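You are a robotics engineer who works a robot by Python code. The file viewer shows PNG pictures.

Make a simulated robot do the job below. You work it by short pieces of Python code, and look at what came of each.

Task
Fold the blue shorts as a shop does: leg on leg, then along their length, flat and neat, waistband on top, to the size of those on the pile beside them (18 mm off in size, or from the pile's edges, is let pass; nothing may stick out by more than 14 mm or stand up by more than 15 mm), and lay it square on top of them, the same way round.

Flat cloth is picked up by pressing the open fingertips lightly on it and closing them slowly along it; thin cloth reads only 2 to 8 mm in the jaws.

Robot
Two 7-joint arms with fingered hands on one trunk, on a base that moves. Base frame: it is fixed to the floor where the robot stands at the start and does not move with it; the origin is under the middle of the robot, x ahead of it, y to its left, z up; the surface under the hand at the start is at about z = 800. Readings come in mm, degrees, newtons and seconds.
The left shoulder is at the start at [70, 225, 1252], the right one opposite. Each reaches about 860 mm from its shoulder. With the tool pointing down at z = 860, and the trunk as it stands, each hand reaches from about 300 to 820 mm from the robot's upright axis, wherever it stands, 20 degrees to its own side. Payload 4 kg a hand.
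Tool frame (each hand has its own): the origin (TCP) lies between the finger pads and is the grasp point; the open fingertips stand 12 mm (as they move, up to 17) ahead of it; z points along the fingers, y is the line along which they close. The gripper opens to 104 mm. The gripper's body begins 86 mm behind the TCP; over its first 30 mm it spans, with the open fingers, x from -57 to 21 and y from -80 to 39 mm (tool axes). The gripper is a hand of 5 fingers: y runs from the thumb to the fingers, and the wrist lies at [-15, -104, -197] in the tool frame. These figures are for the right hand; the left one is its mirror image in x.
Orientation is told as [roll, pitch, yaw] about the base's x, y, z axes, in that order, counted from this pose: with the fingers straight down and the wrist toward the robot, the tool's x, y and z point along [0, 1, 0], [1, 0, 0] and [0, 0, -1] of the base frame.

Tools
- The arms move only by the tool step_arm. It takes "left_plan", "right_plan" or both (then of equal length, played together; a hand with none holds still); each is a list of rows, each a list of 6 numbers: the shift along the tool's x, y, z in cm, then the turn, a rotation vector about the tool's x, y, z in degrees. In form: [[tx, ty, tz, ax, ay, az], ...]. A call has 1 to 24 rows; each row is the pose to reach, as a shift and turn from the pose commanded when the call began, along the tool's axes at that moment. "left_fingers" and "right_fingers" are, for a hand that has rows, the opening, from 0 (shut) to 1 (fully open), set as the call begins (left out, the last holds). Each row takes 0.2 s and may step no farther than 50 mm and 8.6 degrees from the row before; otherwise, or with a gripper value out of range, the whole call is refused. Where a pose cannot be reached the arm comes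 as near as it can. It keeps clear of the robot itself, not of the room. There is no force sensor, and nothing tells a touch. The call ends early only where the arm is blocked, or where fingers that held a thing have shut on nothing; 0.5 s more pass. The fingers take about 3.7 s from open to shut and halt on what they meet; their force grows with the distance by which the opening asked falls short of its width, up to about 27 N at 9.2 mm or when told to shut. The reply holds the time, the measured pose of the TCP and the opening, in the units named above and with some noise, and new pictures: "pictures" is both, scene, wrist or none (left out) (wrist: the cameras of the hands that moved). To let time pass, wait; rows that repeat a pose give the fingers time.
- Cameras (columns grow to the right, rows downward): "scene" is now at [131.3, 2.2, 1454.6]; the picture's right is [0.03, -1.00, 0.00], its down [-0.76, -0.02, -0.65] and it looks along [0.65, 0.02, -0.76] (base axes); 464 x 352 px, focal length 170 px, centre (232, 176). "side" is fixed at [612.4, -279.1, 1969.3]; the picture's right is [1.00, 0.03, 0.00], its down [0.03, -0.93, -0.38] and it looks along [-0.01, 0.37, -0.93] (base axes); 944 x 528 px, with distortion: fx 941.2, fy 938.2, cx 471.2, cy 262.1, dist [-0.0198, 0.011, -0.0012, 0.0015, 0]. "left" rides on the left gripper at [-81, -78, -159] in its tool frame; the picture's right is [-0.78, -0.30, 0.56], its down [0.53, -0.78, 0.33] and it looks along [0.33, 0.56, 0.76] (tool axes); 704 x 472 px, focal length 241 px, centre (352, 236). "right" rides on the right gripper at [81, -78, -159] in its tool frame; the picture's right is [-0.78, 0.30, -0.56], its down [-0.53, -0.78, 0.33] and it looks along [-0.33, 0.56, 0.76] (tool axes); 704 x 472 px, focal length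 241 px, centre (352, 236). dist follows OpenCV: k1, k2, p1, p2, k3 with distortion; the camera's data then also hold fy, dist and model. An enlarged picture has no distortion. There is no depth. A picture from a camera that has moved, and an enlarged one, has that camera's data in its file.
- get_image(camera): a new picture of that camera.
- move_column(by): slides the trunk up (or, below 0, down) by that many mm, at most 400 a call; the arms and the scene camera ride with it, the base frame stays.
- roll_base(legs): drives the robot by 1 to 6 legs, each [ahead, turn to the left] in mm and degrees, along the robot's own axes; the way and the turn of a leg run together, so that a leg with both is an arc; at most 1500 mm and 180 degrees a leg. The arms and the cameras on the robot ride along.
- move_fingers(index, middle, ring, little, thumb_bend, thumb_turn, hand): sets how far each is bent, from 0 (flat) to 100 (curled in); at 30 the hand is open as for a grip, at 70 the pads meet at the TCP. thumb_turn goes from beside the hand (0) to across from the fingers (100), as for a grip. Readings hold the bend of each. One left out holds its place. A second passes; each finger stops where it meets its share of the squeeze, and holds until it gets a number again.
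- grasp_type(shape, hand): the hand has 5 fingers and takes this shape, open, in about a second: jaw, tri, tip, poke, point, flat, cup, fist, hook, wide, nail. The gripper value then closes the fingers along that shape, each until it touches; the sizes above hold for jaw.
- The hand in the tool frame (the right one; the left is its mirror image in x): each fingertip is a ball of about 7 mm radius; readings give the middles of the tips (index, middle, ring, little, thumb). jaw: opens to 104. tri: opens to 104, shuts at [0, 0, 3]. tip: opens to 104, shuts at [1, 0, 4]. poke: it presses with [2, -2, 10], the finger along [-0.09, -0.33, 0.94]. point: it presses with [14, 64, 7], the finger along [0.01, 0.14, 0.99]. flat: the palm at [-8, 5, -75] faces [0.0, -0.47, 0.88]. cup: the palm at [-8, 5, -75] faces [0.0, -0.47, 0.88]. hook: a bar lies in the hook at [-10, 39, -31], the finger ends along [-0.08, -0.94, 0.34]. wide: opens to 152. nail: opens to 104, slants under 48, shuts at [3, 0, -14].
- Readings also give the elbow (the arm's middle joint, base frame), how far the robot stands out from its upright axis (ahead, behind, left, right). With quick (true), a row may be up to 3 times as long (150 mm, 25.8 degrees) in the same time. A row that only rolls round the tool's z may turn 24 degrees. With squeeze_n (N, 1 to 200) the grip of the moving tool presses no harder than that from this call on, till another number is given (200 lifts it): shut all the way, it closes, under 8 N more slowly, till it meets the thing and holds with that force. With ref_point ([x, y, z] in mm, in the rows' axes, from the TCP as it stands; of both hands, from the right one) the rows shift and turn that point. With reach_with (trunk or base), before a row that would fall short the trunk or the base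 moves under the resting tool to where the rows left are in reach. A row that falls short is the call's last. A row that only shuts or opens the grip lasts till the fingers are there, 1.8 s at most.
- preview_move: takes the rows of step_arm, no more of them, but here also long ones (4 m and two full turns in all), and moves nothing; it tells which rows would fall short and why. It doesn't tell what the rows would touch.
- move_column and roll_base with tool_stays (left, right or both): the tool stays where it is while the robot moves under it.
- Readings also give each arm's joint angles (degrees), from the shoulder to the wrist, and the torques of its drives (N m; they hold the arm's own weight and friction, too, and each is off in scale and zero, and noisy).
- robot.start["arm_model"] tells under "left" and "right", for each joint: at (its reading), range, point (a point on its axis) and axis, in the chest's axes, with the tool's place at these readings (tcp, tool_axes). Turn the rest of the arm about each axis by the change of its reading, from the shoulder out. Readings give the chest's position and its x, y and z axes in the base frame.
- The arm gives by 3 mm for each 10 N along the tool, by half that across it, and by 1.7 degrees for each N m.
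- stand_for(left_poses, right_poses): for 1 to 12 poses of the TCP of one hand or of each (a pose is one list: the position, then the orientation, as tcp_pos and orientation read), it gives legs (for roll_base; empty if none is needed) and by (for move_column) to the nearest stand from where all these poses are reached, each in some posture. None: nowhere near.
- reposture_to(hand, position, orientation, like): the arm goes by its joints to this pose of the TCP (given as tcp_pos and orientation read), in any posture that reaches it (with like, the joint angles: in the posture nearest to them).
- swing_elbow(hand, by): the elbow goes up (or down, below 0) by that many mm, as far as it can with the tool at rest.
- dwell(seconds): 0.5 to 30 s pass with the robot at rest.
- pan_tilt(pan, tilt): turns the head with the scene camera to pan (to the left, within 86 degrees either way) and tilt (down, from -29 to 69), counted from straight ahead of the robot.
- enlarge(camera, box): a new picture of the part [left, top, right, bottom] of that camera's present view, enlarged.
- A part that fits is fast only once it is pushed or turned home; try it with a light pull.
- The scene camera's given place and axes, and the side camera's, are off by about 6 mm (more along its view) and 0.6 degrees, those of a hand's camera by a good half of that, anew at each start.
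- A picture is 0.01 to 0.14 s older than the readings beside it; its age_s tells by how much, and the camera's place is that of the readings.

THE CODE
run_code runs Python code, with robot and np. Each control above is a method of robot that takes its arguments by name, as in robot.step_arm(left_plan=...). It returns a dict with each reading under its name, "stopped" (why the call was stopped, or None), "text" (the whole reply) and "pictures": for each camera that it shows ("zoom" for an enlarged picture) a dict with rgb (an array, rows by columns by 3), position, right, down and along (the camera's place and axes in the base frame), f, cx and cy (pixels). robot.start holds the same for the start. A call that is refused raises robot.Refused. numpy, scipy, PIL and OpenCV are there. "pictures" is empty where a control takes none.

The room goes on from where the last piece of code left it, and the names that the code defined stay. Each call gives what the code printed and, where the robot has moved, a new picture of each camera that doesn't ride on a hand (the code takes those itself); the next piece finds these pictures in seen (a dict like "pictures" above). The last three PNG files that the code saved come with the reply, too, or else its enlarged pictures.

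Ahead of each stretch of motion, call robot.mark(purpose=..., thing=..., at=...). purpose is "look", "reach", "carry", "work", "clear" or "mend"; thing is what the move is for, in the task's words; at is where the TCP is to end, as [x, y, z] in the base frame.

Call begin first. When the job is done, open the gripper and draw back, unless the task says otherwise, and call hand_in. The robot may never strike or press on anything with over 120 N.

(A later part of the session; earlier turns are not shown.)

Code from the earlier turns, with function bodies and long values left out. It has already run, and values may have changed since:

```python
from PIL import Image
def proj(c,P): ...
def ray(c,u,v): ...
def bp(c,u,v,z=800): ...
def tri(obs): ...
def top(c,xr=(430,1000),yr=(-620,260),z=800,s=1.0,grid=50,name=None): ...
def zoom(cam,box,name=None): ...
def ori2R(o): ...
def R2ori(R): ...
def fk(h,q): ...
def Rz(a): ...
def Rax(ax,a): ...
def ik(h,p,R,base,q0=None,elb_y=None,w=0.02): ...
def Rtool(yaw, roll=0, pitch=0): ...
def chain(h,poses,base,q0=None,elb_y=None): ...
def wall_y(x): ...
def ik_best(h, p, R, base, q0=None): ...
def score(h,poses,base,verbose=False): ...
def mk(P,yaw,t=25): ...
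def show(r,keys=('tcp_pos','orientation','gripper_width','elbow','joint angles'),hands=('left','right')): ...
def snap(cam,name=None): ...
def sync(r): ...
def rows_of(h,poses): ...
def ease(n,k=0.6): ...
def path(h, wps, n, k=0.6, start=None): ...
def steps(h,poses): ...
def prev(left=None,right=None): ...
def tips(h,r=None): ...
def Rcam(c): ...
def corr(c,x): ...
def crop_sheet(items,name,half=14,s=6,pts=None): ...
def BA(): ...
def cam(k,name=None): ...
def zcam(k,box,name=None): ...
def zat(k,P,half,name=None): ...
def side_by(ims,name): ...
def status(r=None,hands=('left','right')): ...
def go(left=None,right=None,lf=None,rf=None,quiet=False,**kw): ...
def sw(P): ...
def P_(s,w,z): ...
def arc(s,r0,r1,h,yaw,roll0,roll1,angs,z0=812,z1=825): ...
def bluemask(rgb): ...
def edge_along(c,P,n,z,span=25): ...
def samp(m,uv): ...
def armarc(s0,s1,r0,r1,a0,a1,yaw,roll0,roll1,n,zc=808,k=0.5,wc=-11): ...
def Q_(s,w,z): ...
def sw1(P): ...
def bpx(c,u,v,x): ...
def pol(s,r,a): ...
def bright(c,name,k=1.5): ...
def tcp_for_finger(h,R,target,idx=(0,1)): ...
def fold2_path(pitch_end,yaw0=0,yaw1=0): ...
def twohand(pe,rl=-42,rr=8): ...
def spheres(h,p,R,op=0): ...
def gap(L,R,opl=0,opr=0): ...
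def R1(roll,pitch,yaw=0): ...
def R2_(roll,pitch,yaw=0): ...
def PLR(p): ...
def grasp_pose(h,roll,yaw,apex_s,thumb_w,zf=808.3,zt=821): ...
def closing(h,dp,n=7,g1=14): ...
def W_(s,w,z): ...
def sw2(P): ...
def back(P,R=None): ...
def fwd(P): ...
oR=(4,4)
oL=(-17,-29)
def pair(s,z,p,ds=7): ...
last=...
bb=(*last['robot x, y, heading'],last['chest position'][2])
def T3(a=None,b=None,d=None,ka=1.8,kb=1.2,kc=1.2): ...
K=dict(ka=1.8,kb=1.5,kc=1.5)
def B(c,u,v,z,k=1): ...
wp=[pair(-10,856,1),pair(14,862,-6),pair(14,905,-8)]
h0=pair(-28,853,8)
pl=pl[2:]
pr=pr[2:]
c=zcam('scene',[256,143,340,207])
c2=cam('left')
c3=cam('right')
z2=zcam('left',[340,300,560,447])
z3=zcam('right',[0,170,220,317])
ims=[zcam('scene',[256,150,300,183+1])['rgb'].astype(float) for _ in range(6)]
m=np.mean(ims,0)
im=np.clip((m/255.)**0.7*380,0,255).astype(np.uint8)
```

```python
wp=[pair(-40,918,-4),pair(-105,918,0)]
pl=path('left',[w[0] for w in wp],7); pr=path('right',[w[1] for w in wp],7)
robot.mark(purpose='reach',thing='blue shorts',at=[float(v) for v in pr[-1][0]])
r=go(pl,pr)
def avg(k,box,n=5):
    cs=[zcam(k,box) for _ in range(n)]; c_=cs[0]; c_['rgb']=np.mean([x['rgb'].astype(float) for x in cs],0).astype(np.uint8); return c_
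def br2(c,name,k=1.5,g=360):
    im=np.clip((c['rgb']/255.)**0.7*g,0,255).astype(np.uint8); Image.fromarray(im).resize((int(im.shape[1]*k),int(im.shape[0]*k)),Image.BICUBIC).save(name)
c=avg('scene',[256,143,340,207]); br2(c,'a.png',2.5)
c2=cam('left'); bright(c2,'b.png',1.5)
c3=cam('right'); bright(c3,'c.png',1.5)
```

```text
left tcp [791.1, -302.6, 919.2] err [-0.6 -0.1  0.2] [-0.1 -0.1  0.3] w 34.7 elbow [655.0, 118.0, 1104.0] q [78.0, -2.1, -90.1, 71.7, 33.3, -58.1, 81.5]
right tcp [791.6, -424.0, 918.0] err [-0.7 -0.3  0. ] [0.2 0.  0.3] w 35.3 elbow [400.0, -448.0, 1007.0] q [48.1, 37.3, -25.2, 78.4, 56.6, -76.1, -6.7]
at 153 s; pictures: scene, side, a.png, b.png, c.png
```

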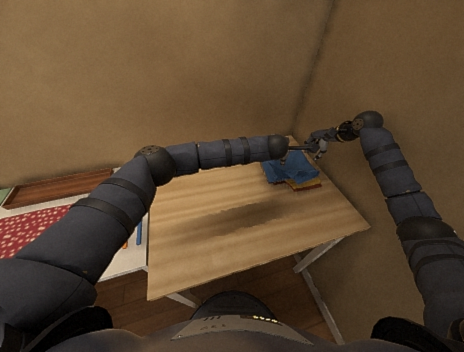

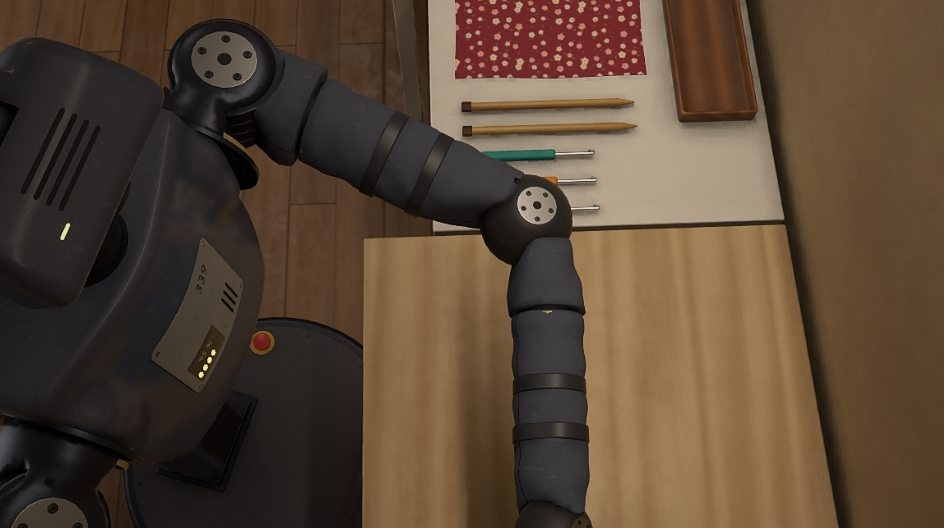

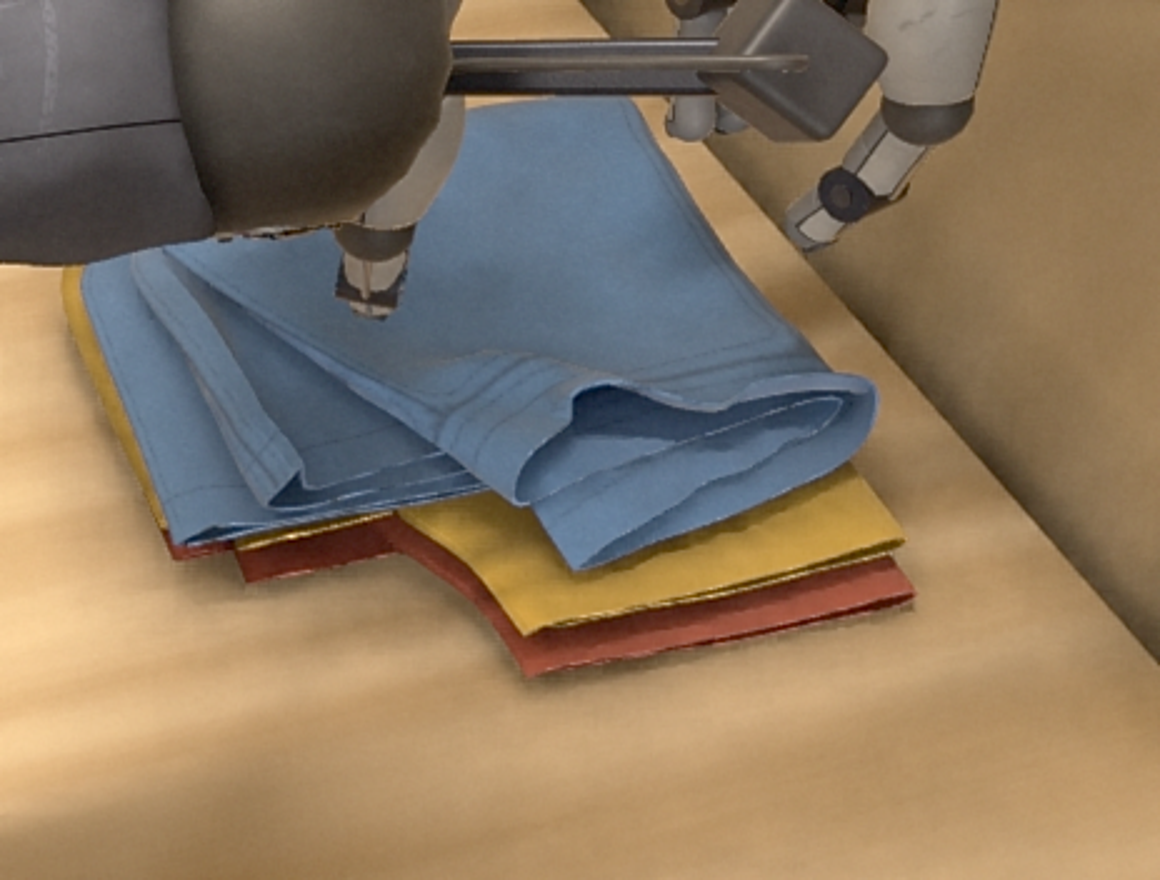

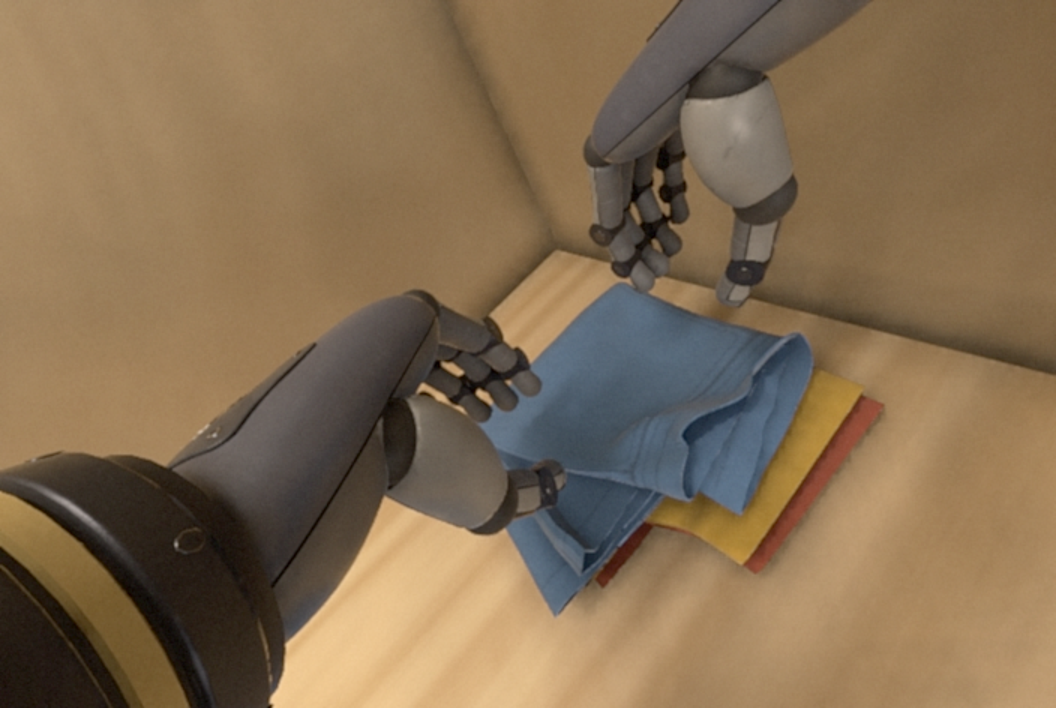

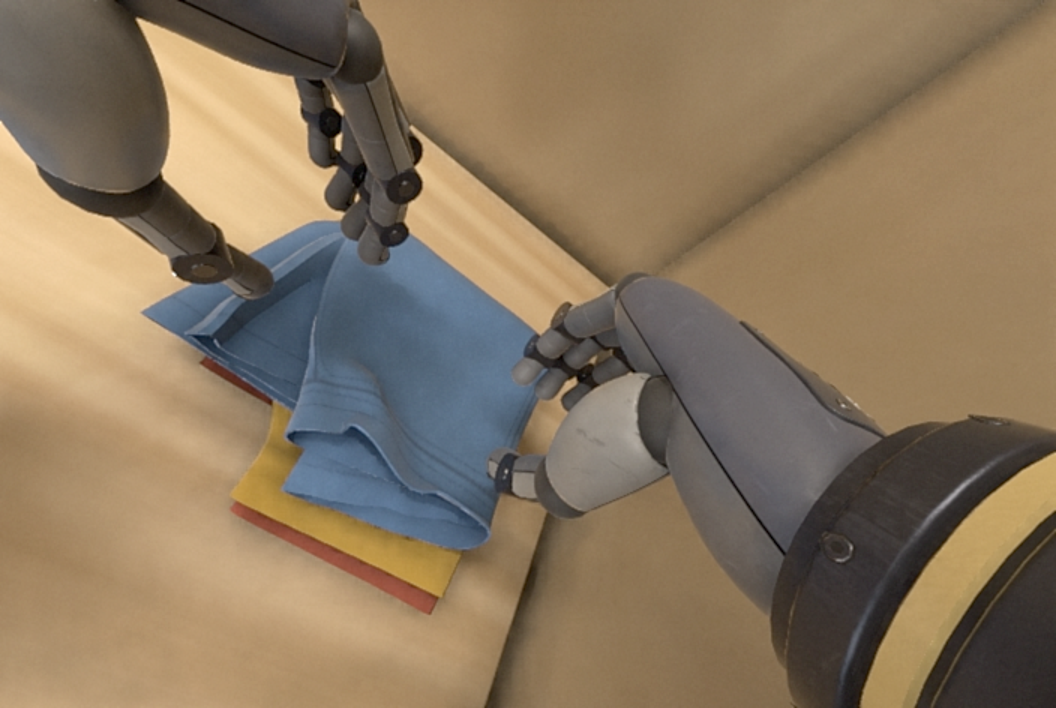

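```python
c=avg('scene',[262,158,328,208]); br2(c,'a.png',3)
c2=avg('left',[350,210,620,416+2],3); br2(c2,'b.png',2,320)
c3=avg('right',[80,190,400,414],3); br2(c3,'c.png',2,320)
print(c['rgb'].shape,c2['rgb'].shape,c3['rgb'].shape)
```

```text
(352, 464, 3) (472, 704, 3) (472, 704, 3)
at 153 s; pictures: a.png, b.png, c.png
```

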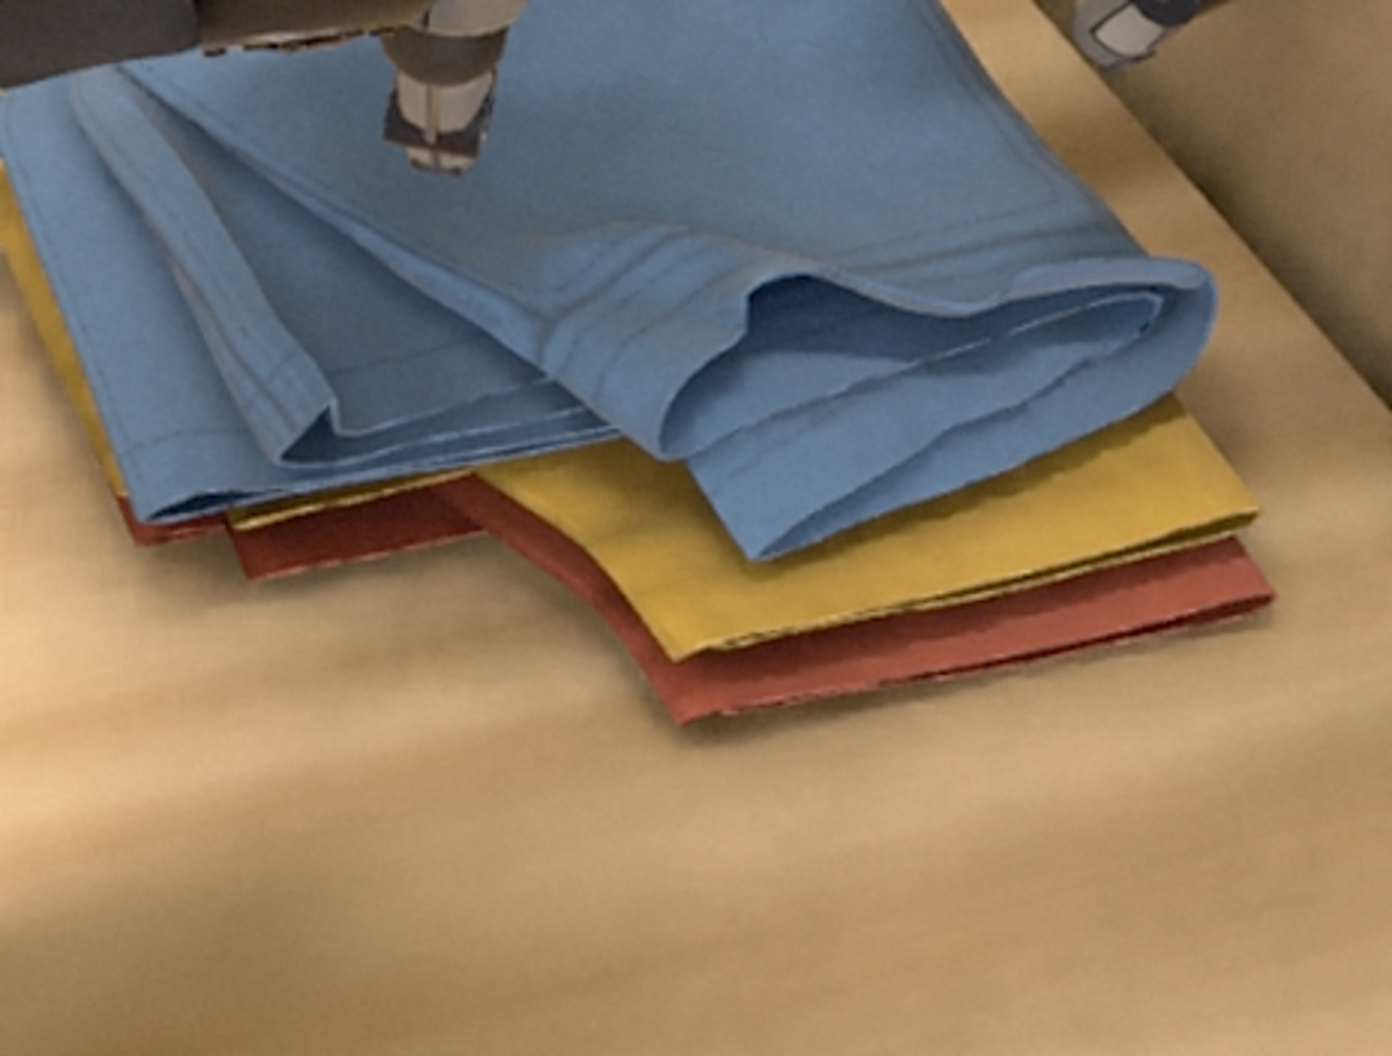

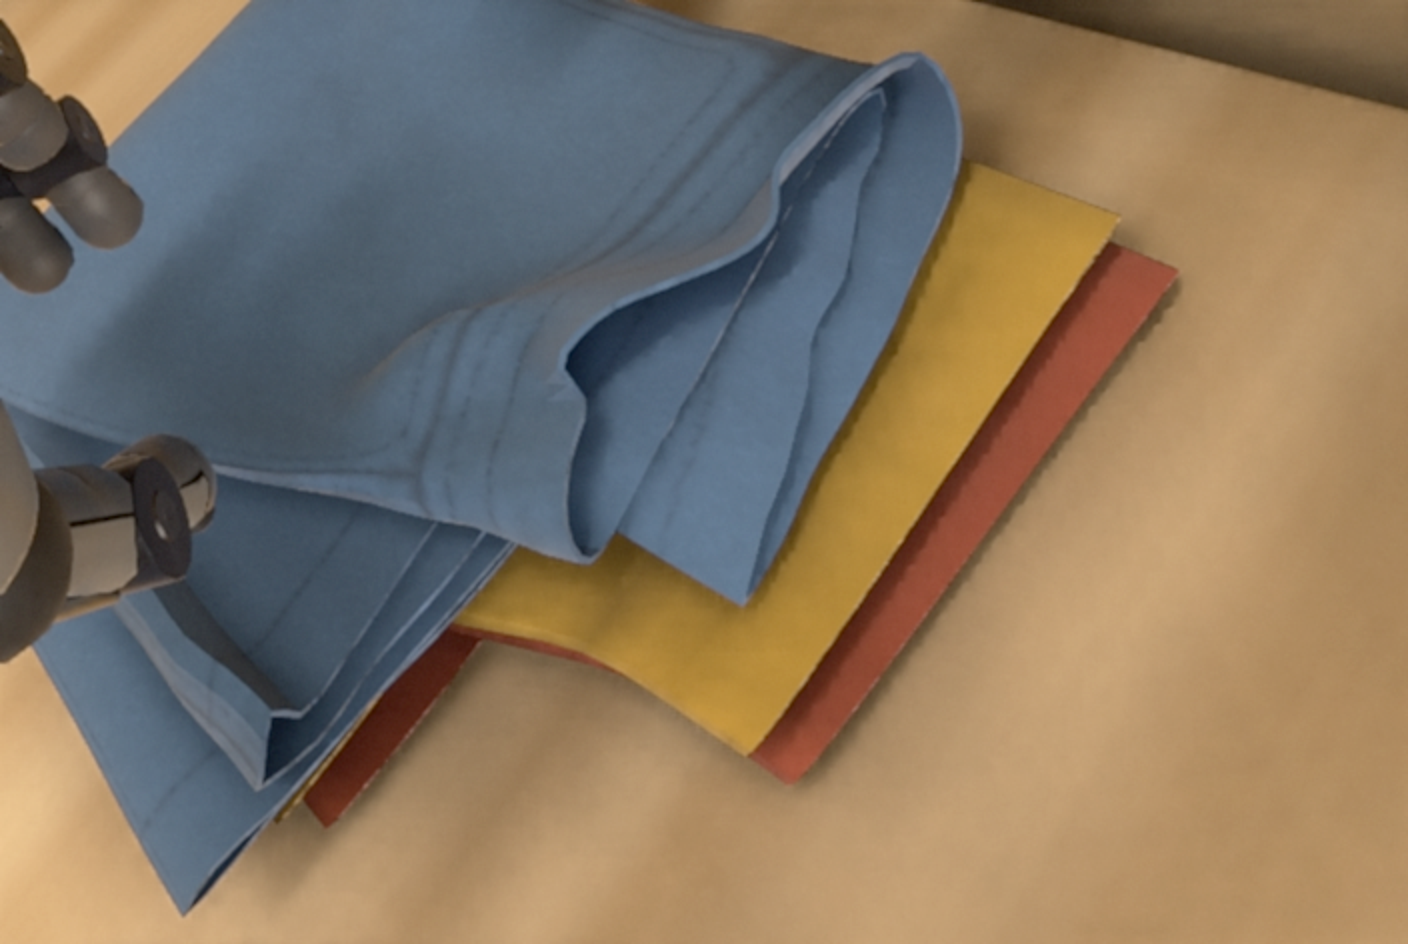

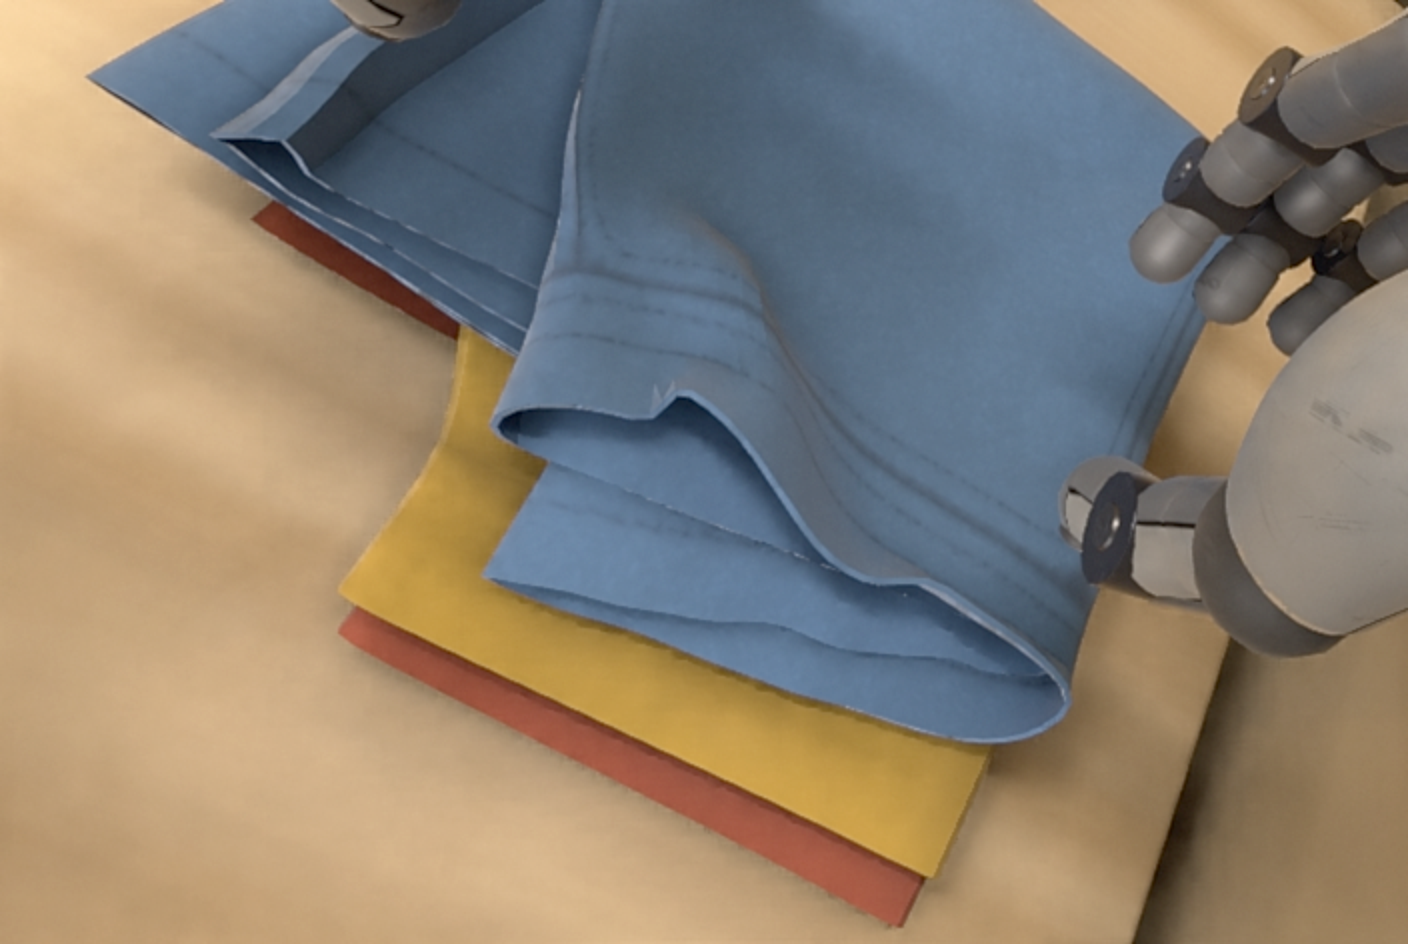

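```python
K=dict(ka=3,kb=2,kc=2)
pts=dict(yel_l=((678,660),(750,755),(340,594)),yel_r=((1260,513),(1120,217),(935,877)),red_l=((682,724),(790,784),(338,631)),red_r=((1276,598),(1178,270),(900,926)),
 D_l=((757,560),(745,603),(483,575)),A_l=((665,457),(590,560),(494,428)),kink=((745,330),(585,398),(655,417)),notch=((750,293),(565,362),(680,396)),bend=((1005,297),(775,185),(918,584)),
 Bwrap=((1158,297),(882,92),None),hemBot=((140,521),(184,915),(87,76)),hemTop=((280,462),(260,788),(214,136)),peak=((333,402),(272,713),(286,142)),valley=((338,435),(300,714),(308,175)),redhem=((248,580),(328,826),(252,218)),seamL=((545,325),(420,475),(580,268)))
for nm,args in pts.items():
    t=T3(*args,**K); print(nm,np.round(t[1],1).tolist(), sw2(t[0]))
def dens(pl,k):
    pl=np.array(pl,float)/k; d=np.r_[0,np.cumsum(np.linalg.norm(np.diff(pl,axis=0),axis=1))]; t=np.linspace(0,d[-1],400)
    return np.c_[np.interp(t,d,pl[:,0]),np.interp(t,d,pl[:,1])]
def curve(cam0,pts0,k0,others,zr=(815,885)):
    out=[]
    for u,v in pts0:
        zs=np.arange(*zr,0.25); P=np.array([bp(cam0,u/k0,v/k0,z) for z in zs]); e=0
        for cc,pl,k in others:
            D=dens(pl,k); uv=proj(cc,P); e=e+np.linalg.norm(uv[:,None]-D[None],axis=-1).min(1)**2
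        i=e.argmin(); out.append(np.r_[sw2(P[i]),np.sqrt(e[i])])
    return np.round(out,1)
A_s=[(665,457),(665,420),(700,365),(745,330),(750,293),(800,274),(860,295),(950,313),(1005,297),(1100,283),(1195,285),(1215,310),(1200,355),(1170,395),(1060,450),(900,510),(757,560)]
A_l=[(590,560),(570,520),(575,450),(585,398),(565,362),(615,308),(720,265),(772,225),(775,185),(830,110),(880,70),(920,55),(950,90),(960,150),(935,230),(890,335),(820,470),(745,603)]
A_r=[(494,428),(520,407),(600,410),(655,417),(680,396),(730,430),(790,510),(860,578),(918,584),(1000,630),(1060,680),(1066,705),(1040,735),(990,742),(880,720),(790,693),(620,628),(483,575)]
CA=curve(c2,A_l,2,[(c,A_s,3),(c3,A_r,2)]); print(CA); print('len',np.linalg.norm(np.diff(CA[:,:3],axis=0),axis=1).cumsum().round())
B_s=[(665,457),(690,455),(780,410),(900,368),(1010,335),(1100,300),(1158,297),(1140,335),(1040,395),(945,432),(810,515),(757,560)]
B_l=[(590,560),(620,525),(660,450),(720,340),(775,230),(830,135),(882,92),(865,180),(850,270),(815,335),(795,450),(745,603)]
B_r=[(494,428),(545,460),(650,500),(830,567),(915,595),(1000,635),(1045,672),(1020,677),(950,660),(860,652),(770,624),(640,612),(483,575)]
CB=curve(c2,B_l,2,[(c,B_s,3),(c3,B_r,2)]); print(CB); print('len',np.linalg.norm(np.diff(CB[:,:3],axis=0),axis=1).cumsum().round())
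```

```text
yel_l [[-0.5, -0.3], [-0.1, -0.3], [-0.2, 1.0]] [-189.3  124.7  820.5]
yel_r [[0.3, -0.2], [-1.1, 0.6], [0.1, 0.7]] [-189.    -6.9  820. ]
red_l [[-0.4, -0.4], [-0.1, 0.5], [0.3, 1.0]] [-194.8  122.5  805.7]
red_r [[0.1, -0.3], [-0.5, 1.0], [0.5, 0.6]] [-199.9   -9.9  804.5]
D_l [[-1.8, -1.1], [-0.4, 0.0], [-0.1, 3.6]] [-177.8  105.2  831.7]
A_l [[-2.6, -2.2], [-0.6, 0.7], [-0.0, 5.8]] [-157.4  118.5  845.3]
kink [[-0.8, -0.6], [-1.1, -0.4], [-0.4, 2.6]] [-144.1   96.7  860. ]
notch [[-0.7, -0.9], [-0.8, 0.7], [0.2, 2.4]] [-139.8   95.   866. ]
bend [[1.0, -0.3], [-1.1, 1.3], [0.3, 0.1]] [-144.6   34.4  850.6]
Bwrap [[0.3, -0.1], [-0.2, 0.3]] [-147.1   -2.4  841.7]
hemBot [[-1.0, -1.3], [-0.8, -0.4], [-0.8, 3.3]] [-135.3  216.6  832.1]
hemTop [[-1.7, -2.2], [-0.2, 0.6], [-0.6, 4.5]] [-136.2  189.6  843.3]
peak [[-1.0, -1.0], [-0.5, -0.6], [-1.0, 2.8]] [-132.6  177.9  852.4]
valley [[-1.1, -1.3], [0.0, 0.0], [-0.5, 2.5]] [-133.1  175.   842.2]
redhem [[-0.6, -0.9], [-1.1, 0.3], [0.1, 2.6]] [-137.6  189.1  805.8]
seamL [[0.2, -0.3], [-2.6, 0.1], [-0.0, 2.6]] [-124.3  126.   849.2]
[[-157.9  118.5  847.     6.4]
 [-155.2  117.4  860.2    1.9]
 [-156.8  112.8  884.8    3.4]
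 [-153.1  104.3  884.5    3.7]
 [-138.9   93.7  863.2    1.1]
 [-141.5   80.9  867.5    1.8]
 [-147.8   58.3  856.8    2.1]
 [-151.4   47.   859.     3.4]
 [-144.3   33.   849.5    0.6]
 [-143.3   10.5  848.2    4.1]
 [-145.2   -5.2  845.2    4.2]
 [-151.4   -7.5  851.     6.1]
 [-157.8   -6.6  844.     0.9]
 [-163.5    0.3  835.     2. ]
 [-167.4   17.8  831.     1.6]
 [-171.4   42.9  829.5    1.3]
 [-174.7   74.4  828.     3. ]
 [-177.5  104.7  829.8    3.8]]
len [ 14.  39.  48.  76.  89. 115. 127. 146. 168. 184. 193. 203. 215. 234. 259. 291. 321.]
[[-156.5  117.5  841.8    4.8]
 [-155.8  107.6  837.2    2.4]
 [-154.9   92.2  842.5    3.2]
 [-151.5   66.1  842.2    3.3]
 [-146.    36.4  838.2    1.5]
 [-143.4   10.4  839.2    0.5]
 [-147.4   -1.8  842.8    1.5]
 [-151.3   11.5  829.2    1.7]
 [-160.3   35.7  834.     3.8]
 [-162.4   52.5  834.8    1.8]
 [-171.9   77.6  839.5    3.1]
 [-177.5  104.7  829.8    4.1]]
len [ 11.  27.  54.  84. 110. 124. 143. 169. 186. 213. 243.]
at 153 s; pictures: none, as the robot has not moved
```

```python
L_=cam('left'); R_=cam('right')
for nm,cc,pp in (('L',L_,[(622,283),(590,310),(560,342),(540,365)]),('R',R_,[(415,238),(470,283),(530,333)])):
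    for u,v in pp: print(nm,[B(cc,u,v,z,1.5) for z in (842,850)])
for u,v in [(700,307),(760,333)]: print('right edge',[B(L_,u,v,z,1.5) for z in (842,850)])
for u,v in [(520,440),(497,505)]: print('right edge R',[B(R_,u,v,z,1.5) for z in (838,845)])
print(sw2(L_['position']),sw2(R_['position']))
print(oL,oR)
print(last['left_fingertips'] if 'left_fingertips' in last else [k for k in last.keys()])
```

```text
L [array([ -2.2, -12.3, 842. ]), array([ -9.8,  -6.2, 850. ])]
L [array([  3.8,  27.5, 842. ]), array([ -4. ,  32.2, 850. ])]
L [array([  3.4,  69.9, 842. ]), array([ -4.4,  73.2, 850. ])]
L [array([  1.7,  98.3, 842. ]), array([ -6. , 100.6, 850. ])]
R [array([ 11.8, 143. , 842. ]), array([  4.9, 141.1, 850. ])]
R [array([  8.2,  88.7, 842. ]), array([  1.4,  88.8, 850. ])]
R [array([  3.1,  24.3, 842. ]), array([ -3.4,  26.5, 850. ])]
right edge [array([-81.2, -11.8, 842. ]), array([-86. ,  -5.6, 850. ])]
right edge [array([-129.3,   -5.4,  842. ]), array([-132.4,    0.5,  850. ])]
right edge R [array([-82.2,  -6.7, 838. ]), array([-85.3,  -3.9, 845. ])]
right edge R [array([-130.4,   -9.5,  838. ]), array([-132.1,   -6.6,  845. ])]
[-217.2  161.7 1068.1] [-187.7   89.  1075.2]
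(-17, -29) (4, 4)
[[-7.1, 23.6, 4.3], [11.5, 24.9, 3.6], [27.9, 25.1, 0.8], [43.4, 26.5, -12.3], [0.0, -24.5, 2.7]]
at 153 s; pictures: none, as the robot has not moved
```

```python
SH={'left':np.array([[-6,7,4],[11,7,4],[27,8,0],[42,10,-12],[0,-8,3.]]),'right':np.array([[6,7,4],[-11,7,4],[-27,8,0],[-42,10,-12],[0,-8,3.]])}
def at(h,i,s,w,z,R): return (W_(s,w,z)-R@SH[h][i],R)
def tp(h,pose): return np.round([sw2(pose[0]+pose[1]@t) for t in SH[h]],1)
qL=np.array(last['left_joint angles']); qR=np.array(last['right_joint angles'])
print(last['chest'] if 'chest' in last else [k for k in last if 'chest' in k], bb)
for yl in (-60,-75,-90):
  for rl,plh in ((0,0),(-6,-4),(-10,-4)):
    RL=R2_(rl,plh,yl); RRr=R2_(2,0,4)
    Lp=at('left',0,-136,92,873,RL); Rp=at('right',1,-124,22,862,RRr)
    Lq=at('left',0,-154,106,845,RL); Rq=at('right',1,-144,22,847,RRr)
    q,e,pts=ik('left',*Lq,bb,qL)
    print(yl,rl,plh,gap(Lp,Rp),gap(Lq,Rq),q.round(),round(e,1),pts[3].round(),tp('left',Lq)[[1,2,4]].tolist())
q,e,pts=ik('right',*Rq,bb,qR); print(q.round(),e,pts.round(),tp('right',Rq))
```

```text
['chest position', 'chest axes'] (226.3, 27.3, -14.2, 1171.5)
-60 0 0 (-15, 19, 19) (-6, 19, 19) [ 73. -15. -88.  48.  57. -51.  29.] 0.0 [ 614.   51. 1083.] [[-139.3, 114.5, 845.0], [-124.9, 121.6, 849.0], [-156.3, 122.0, 846.0]]
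-60 -6 -4 (5, 19, 19) (17, 19, 19) [ 75. -11. -96.  58.  50. -43.  42.] 0.0 [ 630.   74. 1088.] [[-139.3, 114.5, 845.1], [-125.2, 122.0, 849.4], [-156.3, 122.0, 844.2]]
-60 -10 -4 (12, 10, 14) (28, 19, 19) [ 76.  -8. -98.  61.  48. -38.  48.] 0.0 [ 636.   86. 1089.] [[-139.2, 114.4, 844.6], [-125.1, 122.1, 848.2], [-156.2, 121.9, 843.1]]
-75 0 0 (-2, 10, 14) (15, 11, 10) [ 71. -16. -80.  42.  66. -50.   0.] 0.0 [ 609.   49. 1072.] [[-137.6, 110.4, 845.0], [-121.9, 113.6, 849.0], [-152.1, 122.0, 846.0]]
-75 -6 -4 (5, 10, 14) (22, 10, 14) [ 72. -10. -88.  53.  63. -40.  11.] 0.0 [ 627.   78. 1074.] [[-137.6, 110.4, 845.7], [-122.2, 114.0, 850.4], [-152.0, 122.1, 844.5]]
-75 -10 -4 (10, 10, 14) (27, 10, 14) [ 73.  -8. -92.  56.  63. -34.  14.] 0.0 [ 634.   91. 1075.] [[-137.6, 110.3, 845.4], [-122.1, 114.2, 849.9], [-152.0, 122.0, 843.3]]
-90 0 0 (-2, 11, 14) (12, 11, 10) [ 69. -21. -66.  29.  72. -54. -31.] 0.1 [ 591.   26. 1073.] [[-137.0, 106.0, 845.0], [-121.0, 105.0, 849.0], [-148.0, 121.0, 846.0]]
-90 -6 -4 (3, 11, 14) (20, 11, 14) [ 67. -13. -74.  44.  72. -46. -24.] 0.0 [ 611.   64. 1055.] [[-137.0, 106.0, 846.2], [-121.4, 105.4, 851.4], [-148.0, 121.0, 844.8]]
-90 -10 -4 (8, 11, 14) (25, 11, 14) [ 66. -11. -75.  48.  73. -42. -24.] 0.0 [ 616.   79. 1046.] [[-137.0, 106.0, 846.2], [-121.4, 105.7, 851.4], [-147.9, 120.9, 843.8]]
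[ 35.  41. -24.  87.  55. -69.  -6.] 0.002914616019948831 [[ 256. -140. 1172.]
 [ 239. -208. 1172.]
 [ 264. -282. 1111.]
 [ 342. -453.  976.]
 [ 442. -466.  990.]
 [ 644. -460. 1048.]
 [ 677. -454. 1004.]] [[-145.2   38.9  847.6]
 [-144.    22.   847. ]
 [-141.9    6.   850.4]
 [-138.8   -9.3  861.9]
 [-159.7   31.9  848.3]]
at 153 s; pictures: none, as the robot has not moved
```

```python
RL=R2_(-9,-6,-75); RRr=R2_(2,0,4)
Lw=[at('left',0,-128,104,900,R2_(-11,-6,-62)),at('left',0,-135,93,876,RL)]; Rw=[at('right',1,-116,18,888,RRr),at('right',1,-123,18,864,RRr)]
pl=path('left',Lw,11); pr=path('right',Rw,11)
L2=[at('left',0,-136,99,862,RL),at('left',0,-137,106,847,RL)]; R2=[at('right',1,-124,18,853,RRr),at('right',1,-124,18,850,RRr)]
pl+=path('left',L2,6,start=pl[-1]); pr+=path('right',R2,6,start=pr[-1])
print([gap(a,b)[0] for a,b in zip(pl,pr)]); prev(pl,pr); print(tp('left',pl[-1]),tp('right',pr[-1]))
```

```text
[25, 26, 27, 29, 30, 31, 31, 24, 19, 16, 14, 15, 18, 22, 25, 28, 30]
L steps (np.float64(8.8), np.float64(5.7))
R steps (np.float64(6.7), np.float64(0.4))
every row is in reach
left fingertips at the last pose, as now bent (base frame): [[760.0, -366.0, 850.0], [777.0, -362.0, 851.0], [792.0, -356.0, 856.0], [806.0, -351.0, 869.0], [751.0, -318.0, 843.0]]
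right fingertips at the last pose, as now bent (base frame): [[788.0, -418.0, 851.0], [792.0, -435.0, 850.0], [794.0, -451.0, 854.0], [797.0, -466.0, 865.0], [740.0, -431.0, 851.0]]
[[-137.   106.   847. ]
 [-120.6  110.3  848. ]
 [-105.3  114.1  853.1]
 [ -91.6  117.9  866.2]
 [-134.9  122.   845.7]] [[-125.2   34.9  850.6]
 [-124.    18.   850. ]
 [-121.9    2.   853.4]
 [-118.8  -13.3  864.9]
 [-139.7   27.9  851.3]]
at 153 s; pictures: scene, side
```

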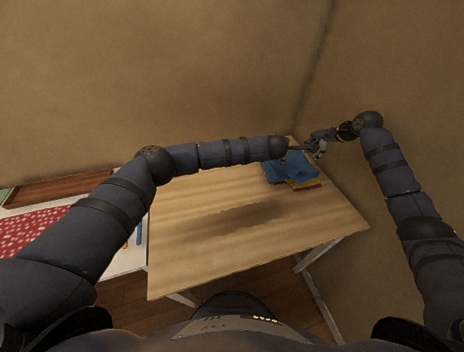

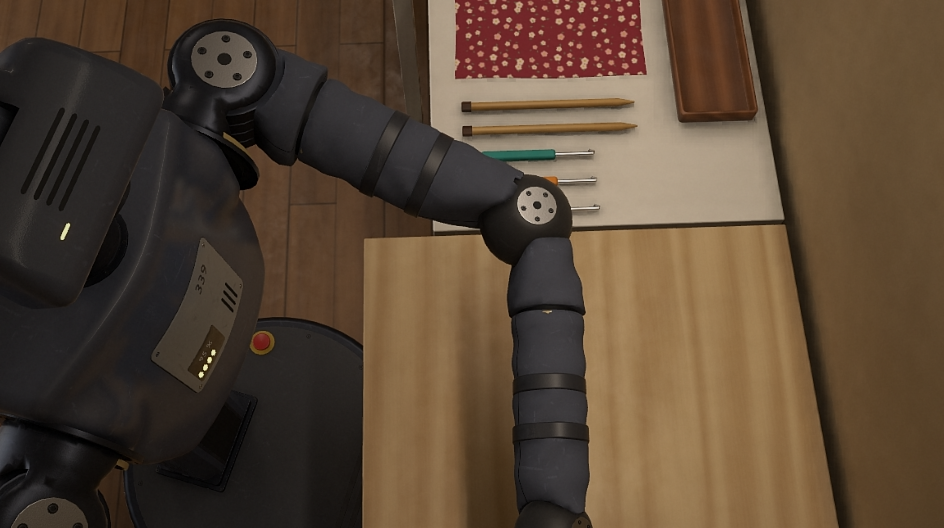

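```python
robot.mark(purpose='work',thing='blue shorts (smooth the waistband)',at=[float(v) for v in pl[-1][0]])
r=go(pl,pr,lf=0,rf=0)
status()
c=avg('scene',[262,150,338,208]); br2(c,'a.png',2.5)
c2=cam('left'); bright(c2,'b.png',1.5)
c3=cam('right'); bright(c3,'c.png',1.5)
```

```text
left tcp [758.4, -341.3, 850.7] err [-0.3 -0.5  0.6] [-0.1  0.2  0. ] w 0.0 elbow [635.0, 85.0, 1080.0] q [73.7, -8.5, -91.8, 53.7, 64.7, -34.7, 11.4]
right tcp [765.6, -426.9, 854.5] err [-0.1  0.1  0.1] [0.2 0.1 0. ] w 0.0 elbow [363.0, -450.0, 979.0] q [38.4, 39.5, -24.8, 82.5, 54.5, -69.2, -6.9]
left tips [[751.8, -343.9, 848.1], [769.6, -340.3, 848.3], [785.7, -331.8, 852.0], [797.9, -327.6, 864.9], [759.2, -339.6, 849.3]] bend [71.0, 71.0, 72.0, 72.0, 71.0, 100.0] tq [17.52, -1.69, 3.89, 1.26, -0.15, 0.4, -0.06]
right tips [[771.5, -420.4, 850.7], [768.9, -438.7, 849.8], [769.2, -454.9, 853.6], [773.4, -469.3, 865.4], [765.6, -427.7, 852.6]] bend [70.0, 71.0, 72.0, 72.0, 70.0, 100.0] tq [12.77, 6.31, 2.61, 3.78, 0.05, 0.62, 0.07]
at 157 s; pictures: scene, side, a.png, b.png, c.png
```

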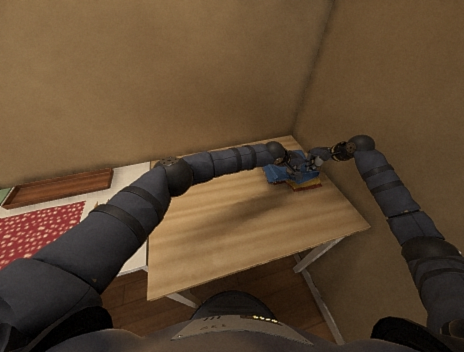

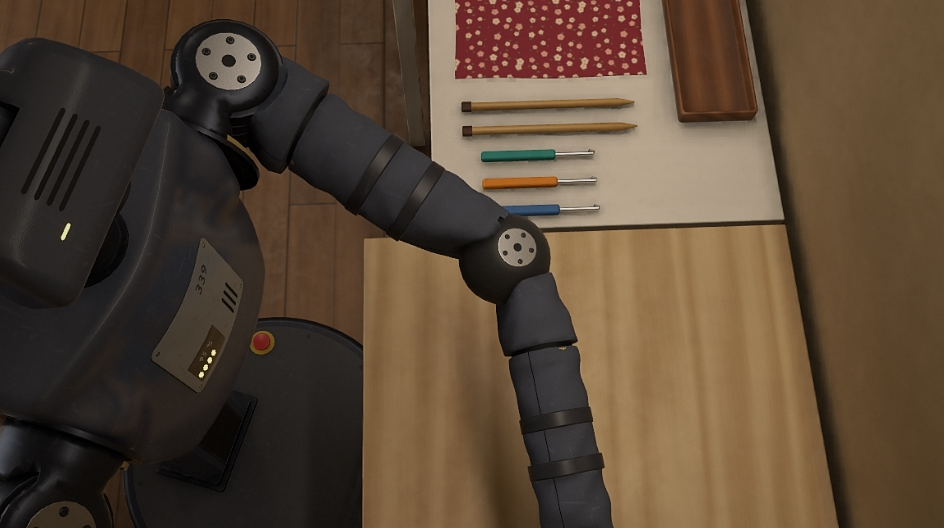

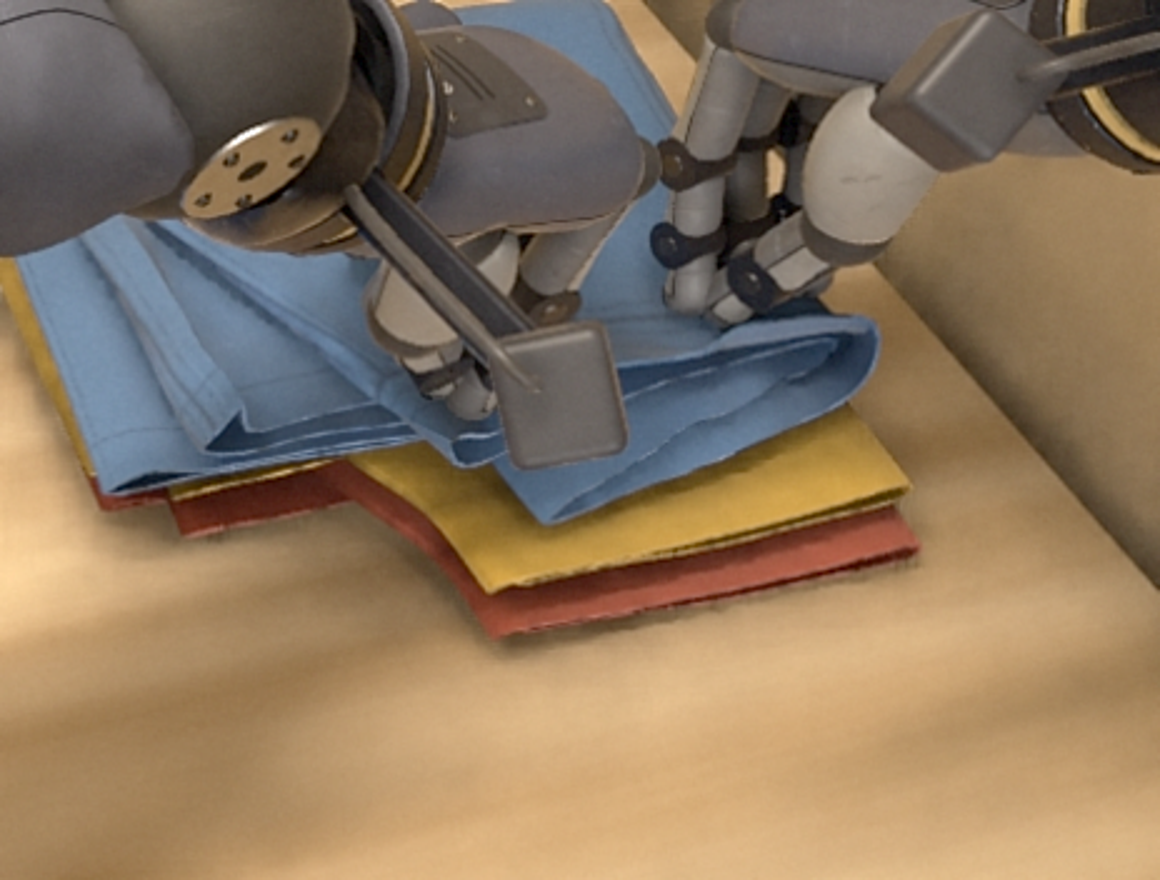

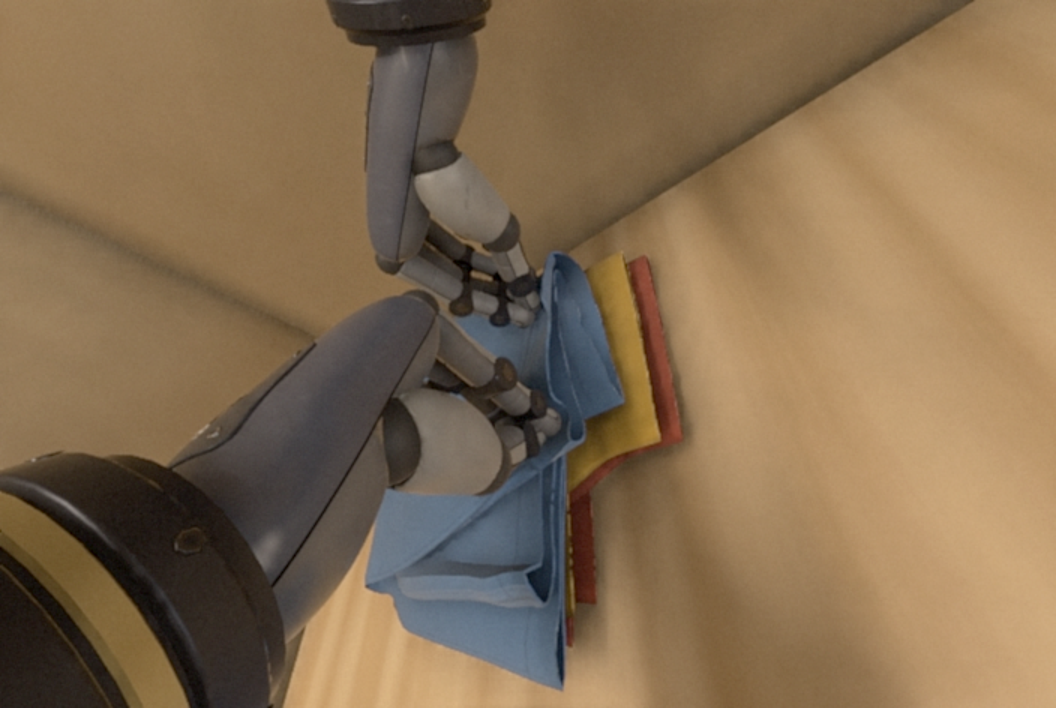

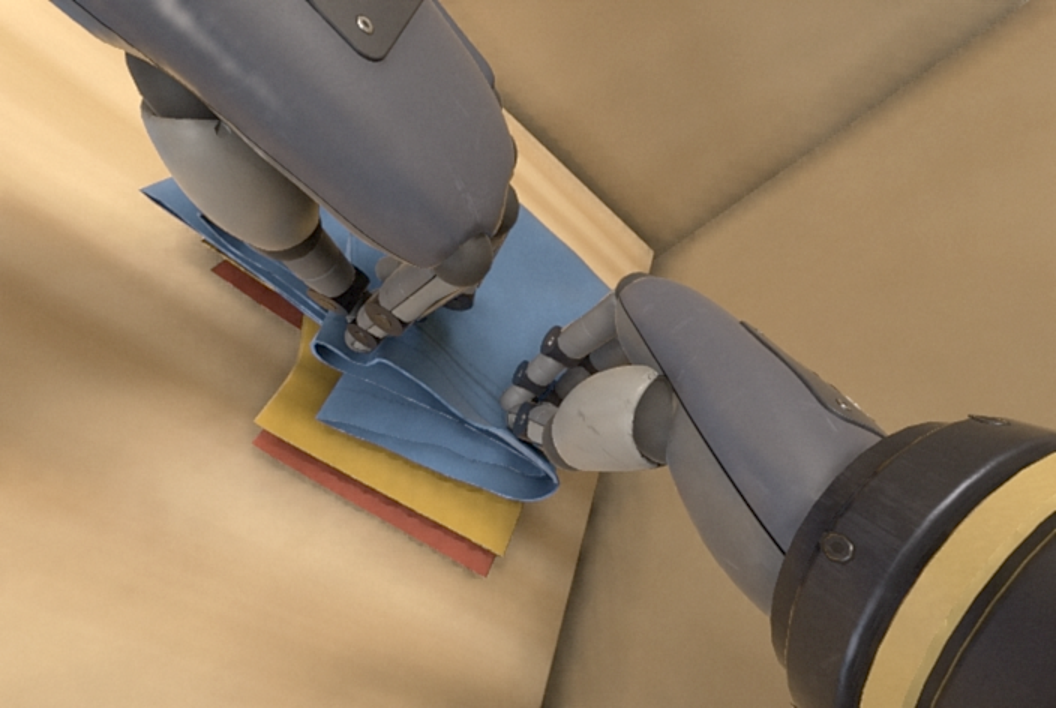

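```python
c2=avg('left',[300,150,480,330],2); br2(c2,'b.png',1.8,320)
c3=avg('right',[160,180,400,390],2); br2(c3,'c.png',1.8,320)
print(np.round([sw2(t) for t in tips('left')],1)); print(np.round([sw2(t) for t in tips('right')],1))
```

```text
[[-140.4  112.1  848.1]
 [-122.4  114.6  848.3]
 [-105.9  122.1  852. ]
 [ -93.4  125.6  864.9]
 [-132.8  116.   849.3]]
[[-125.6   34.5  850.7]
 [-129.3   16.5  849.8]
 [-130.     0.3  853.6]
 [-126.8  -14.4  865.4]
 [-131.9   27.6  852.6]]
at 157 s; pictures: b.png, c.png
```

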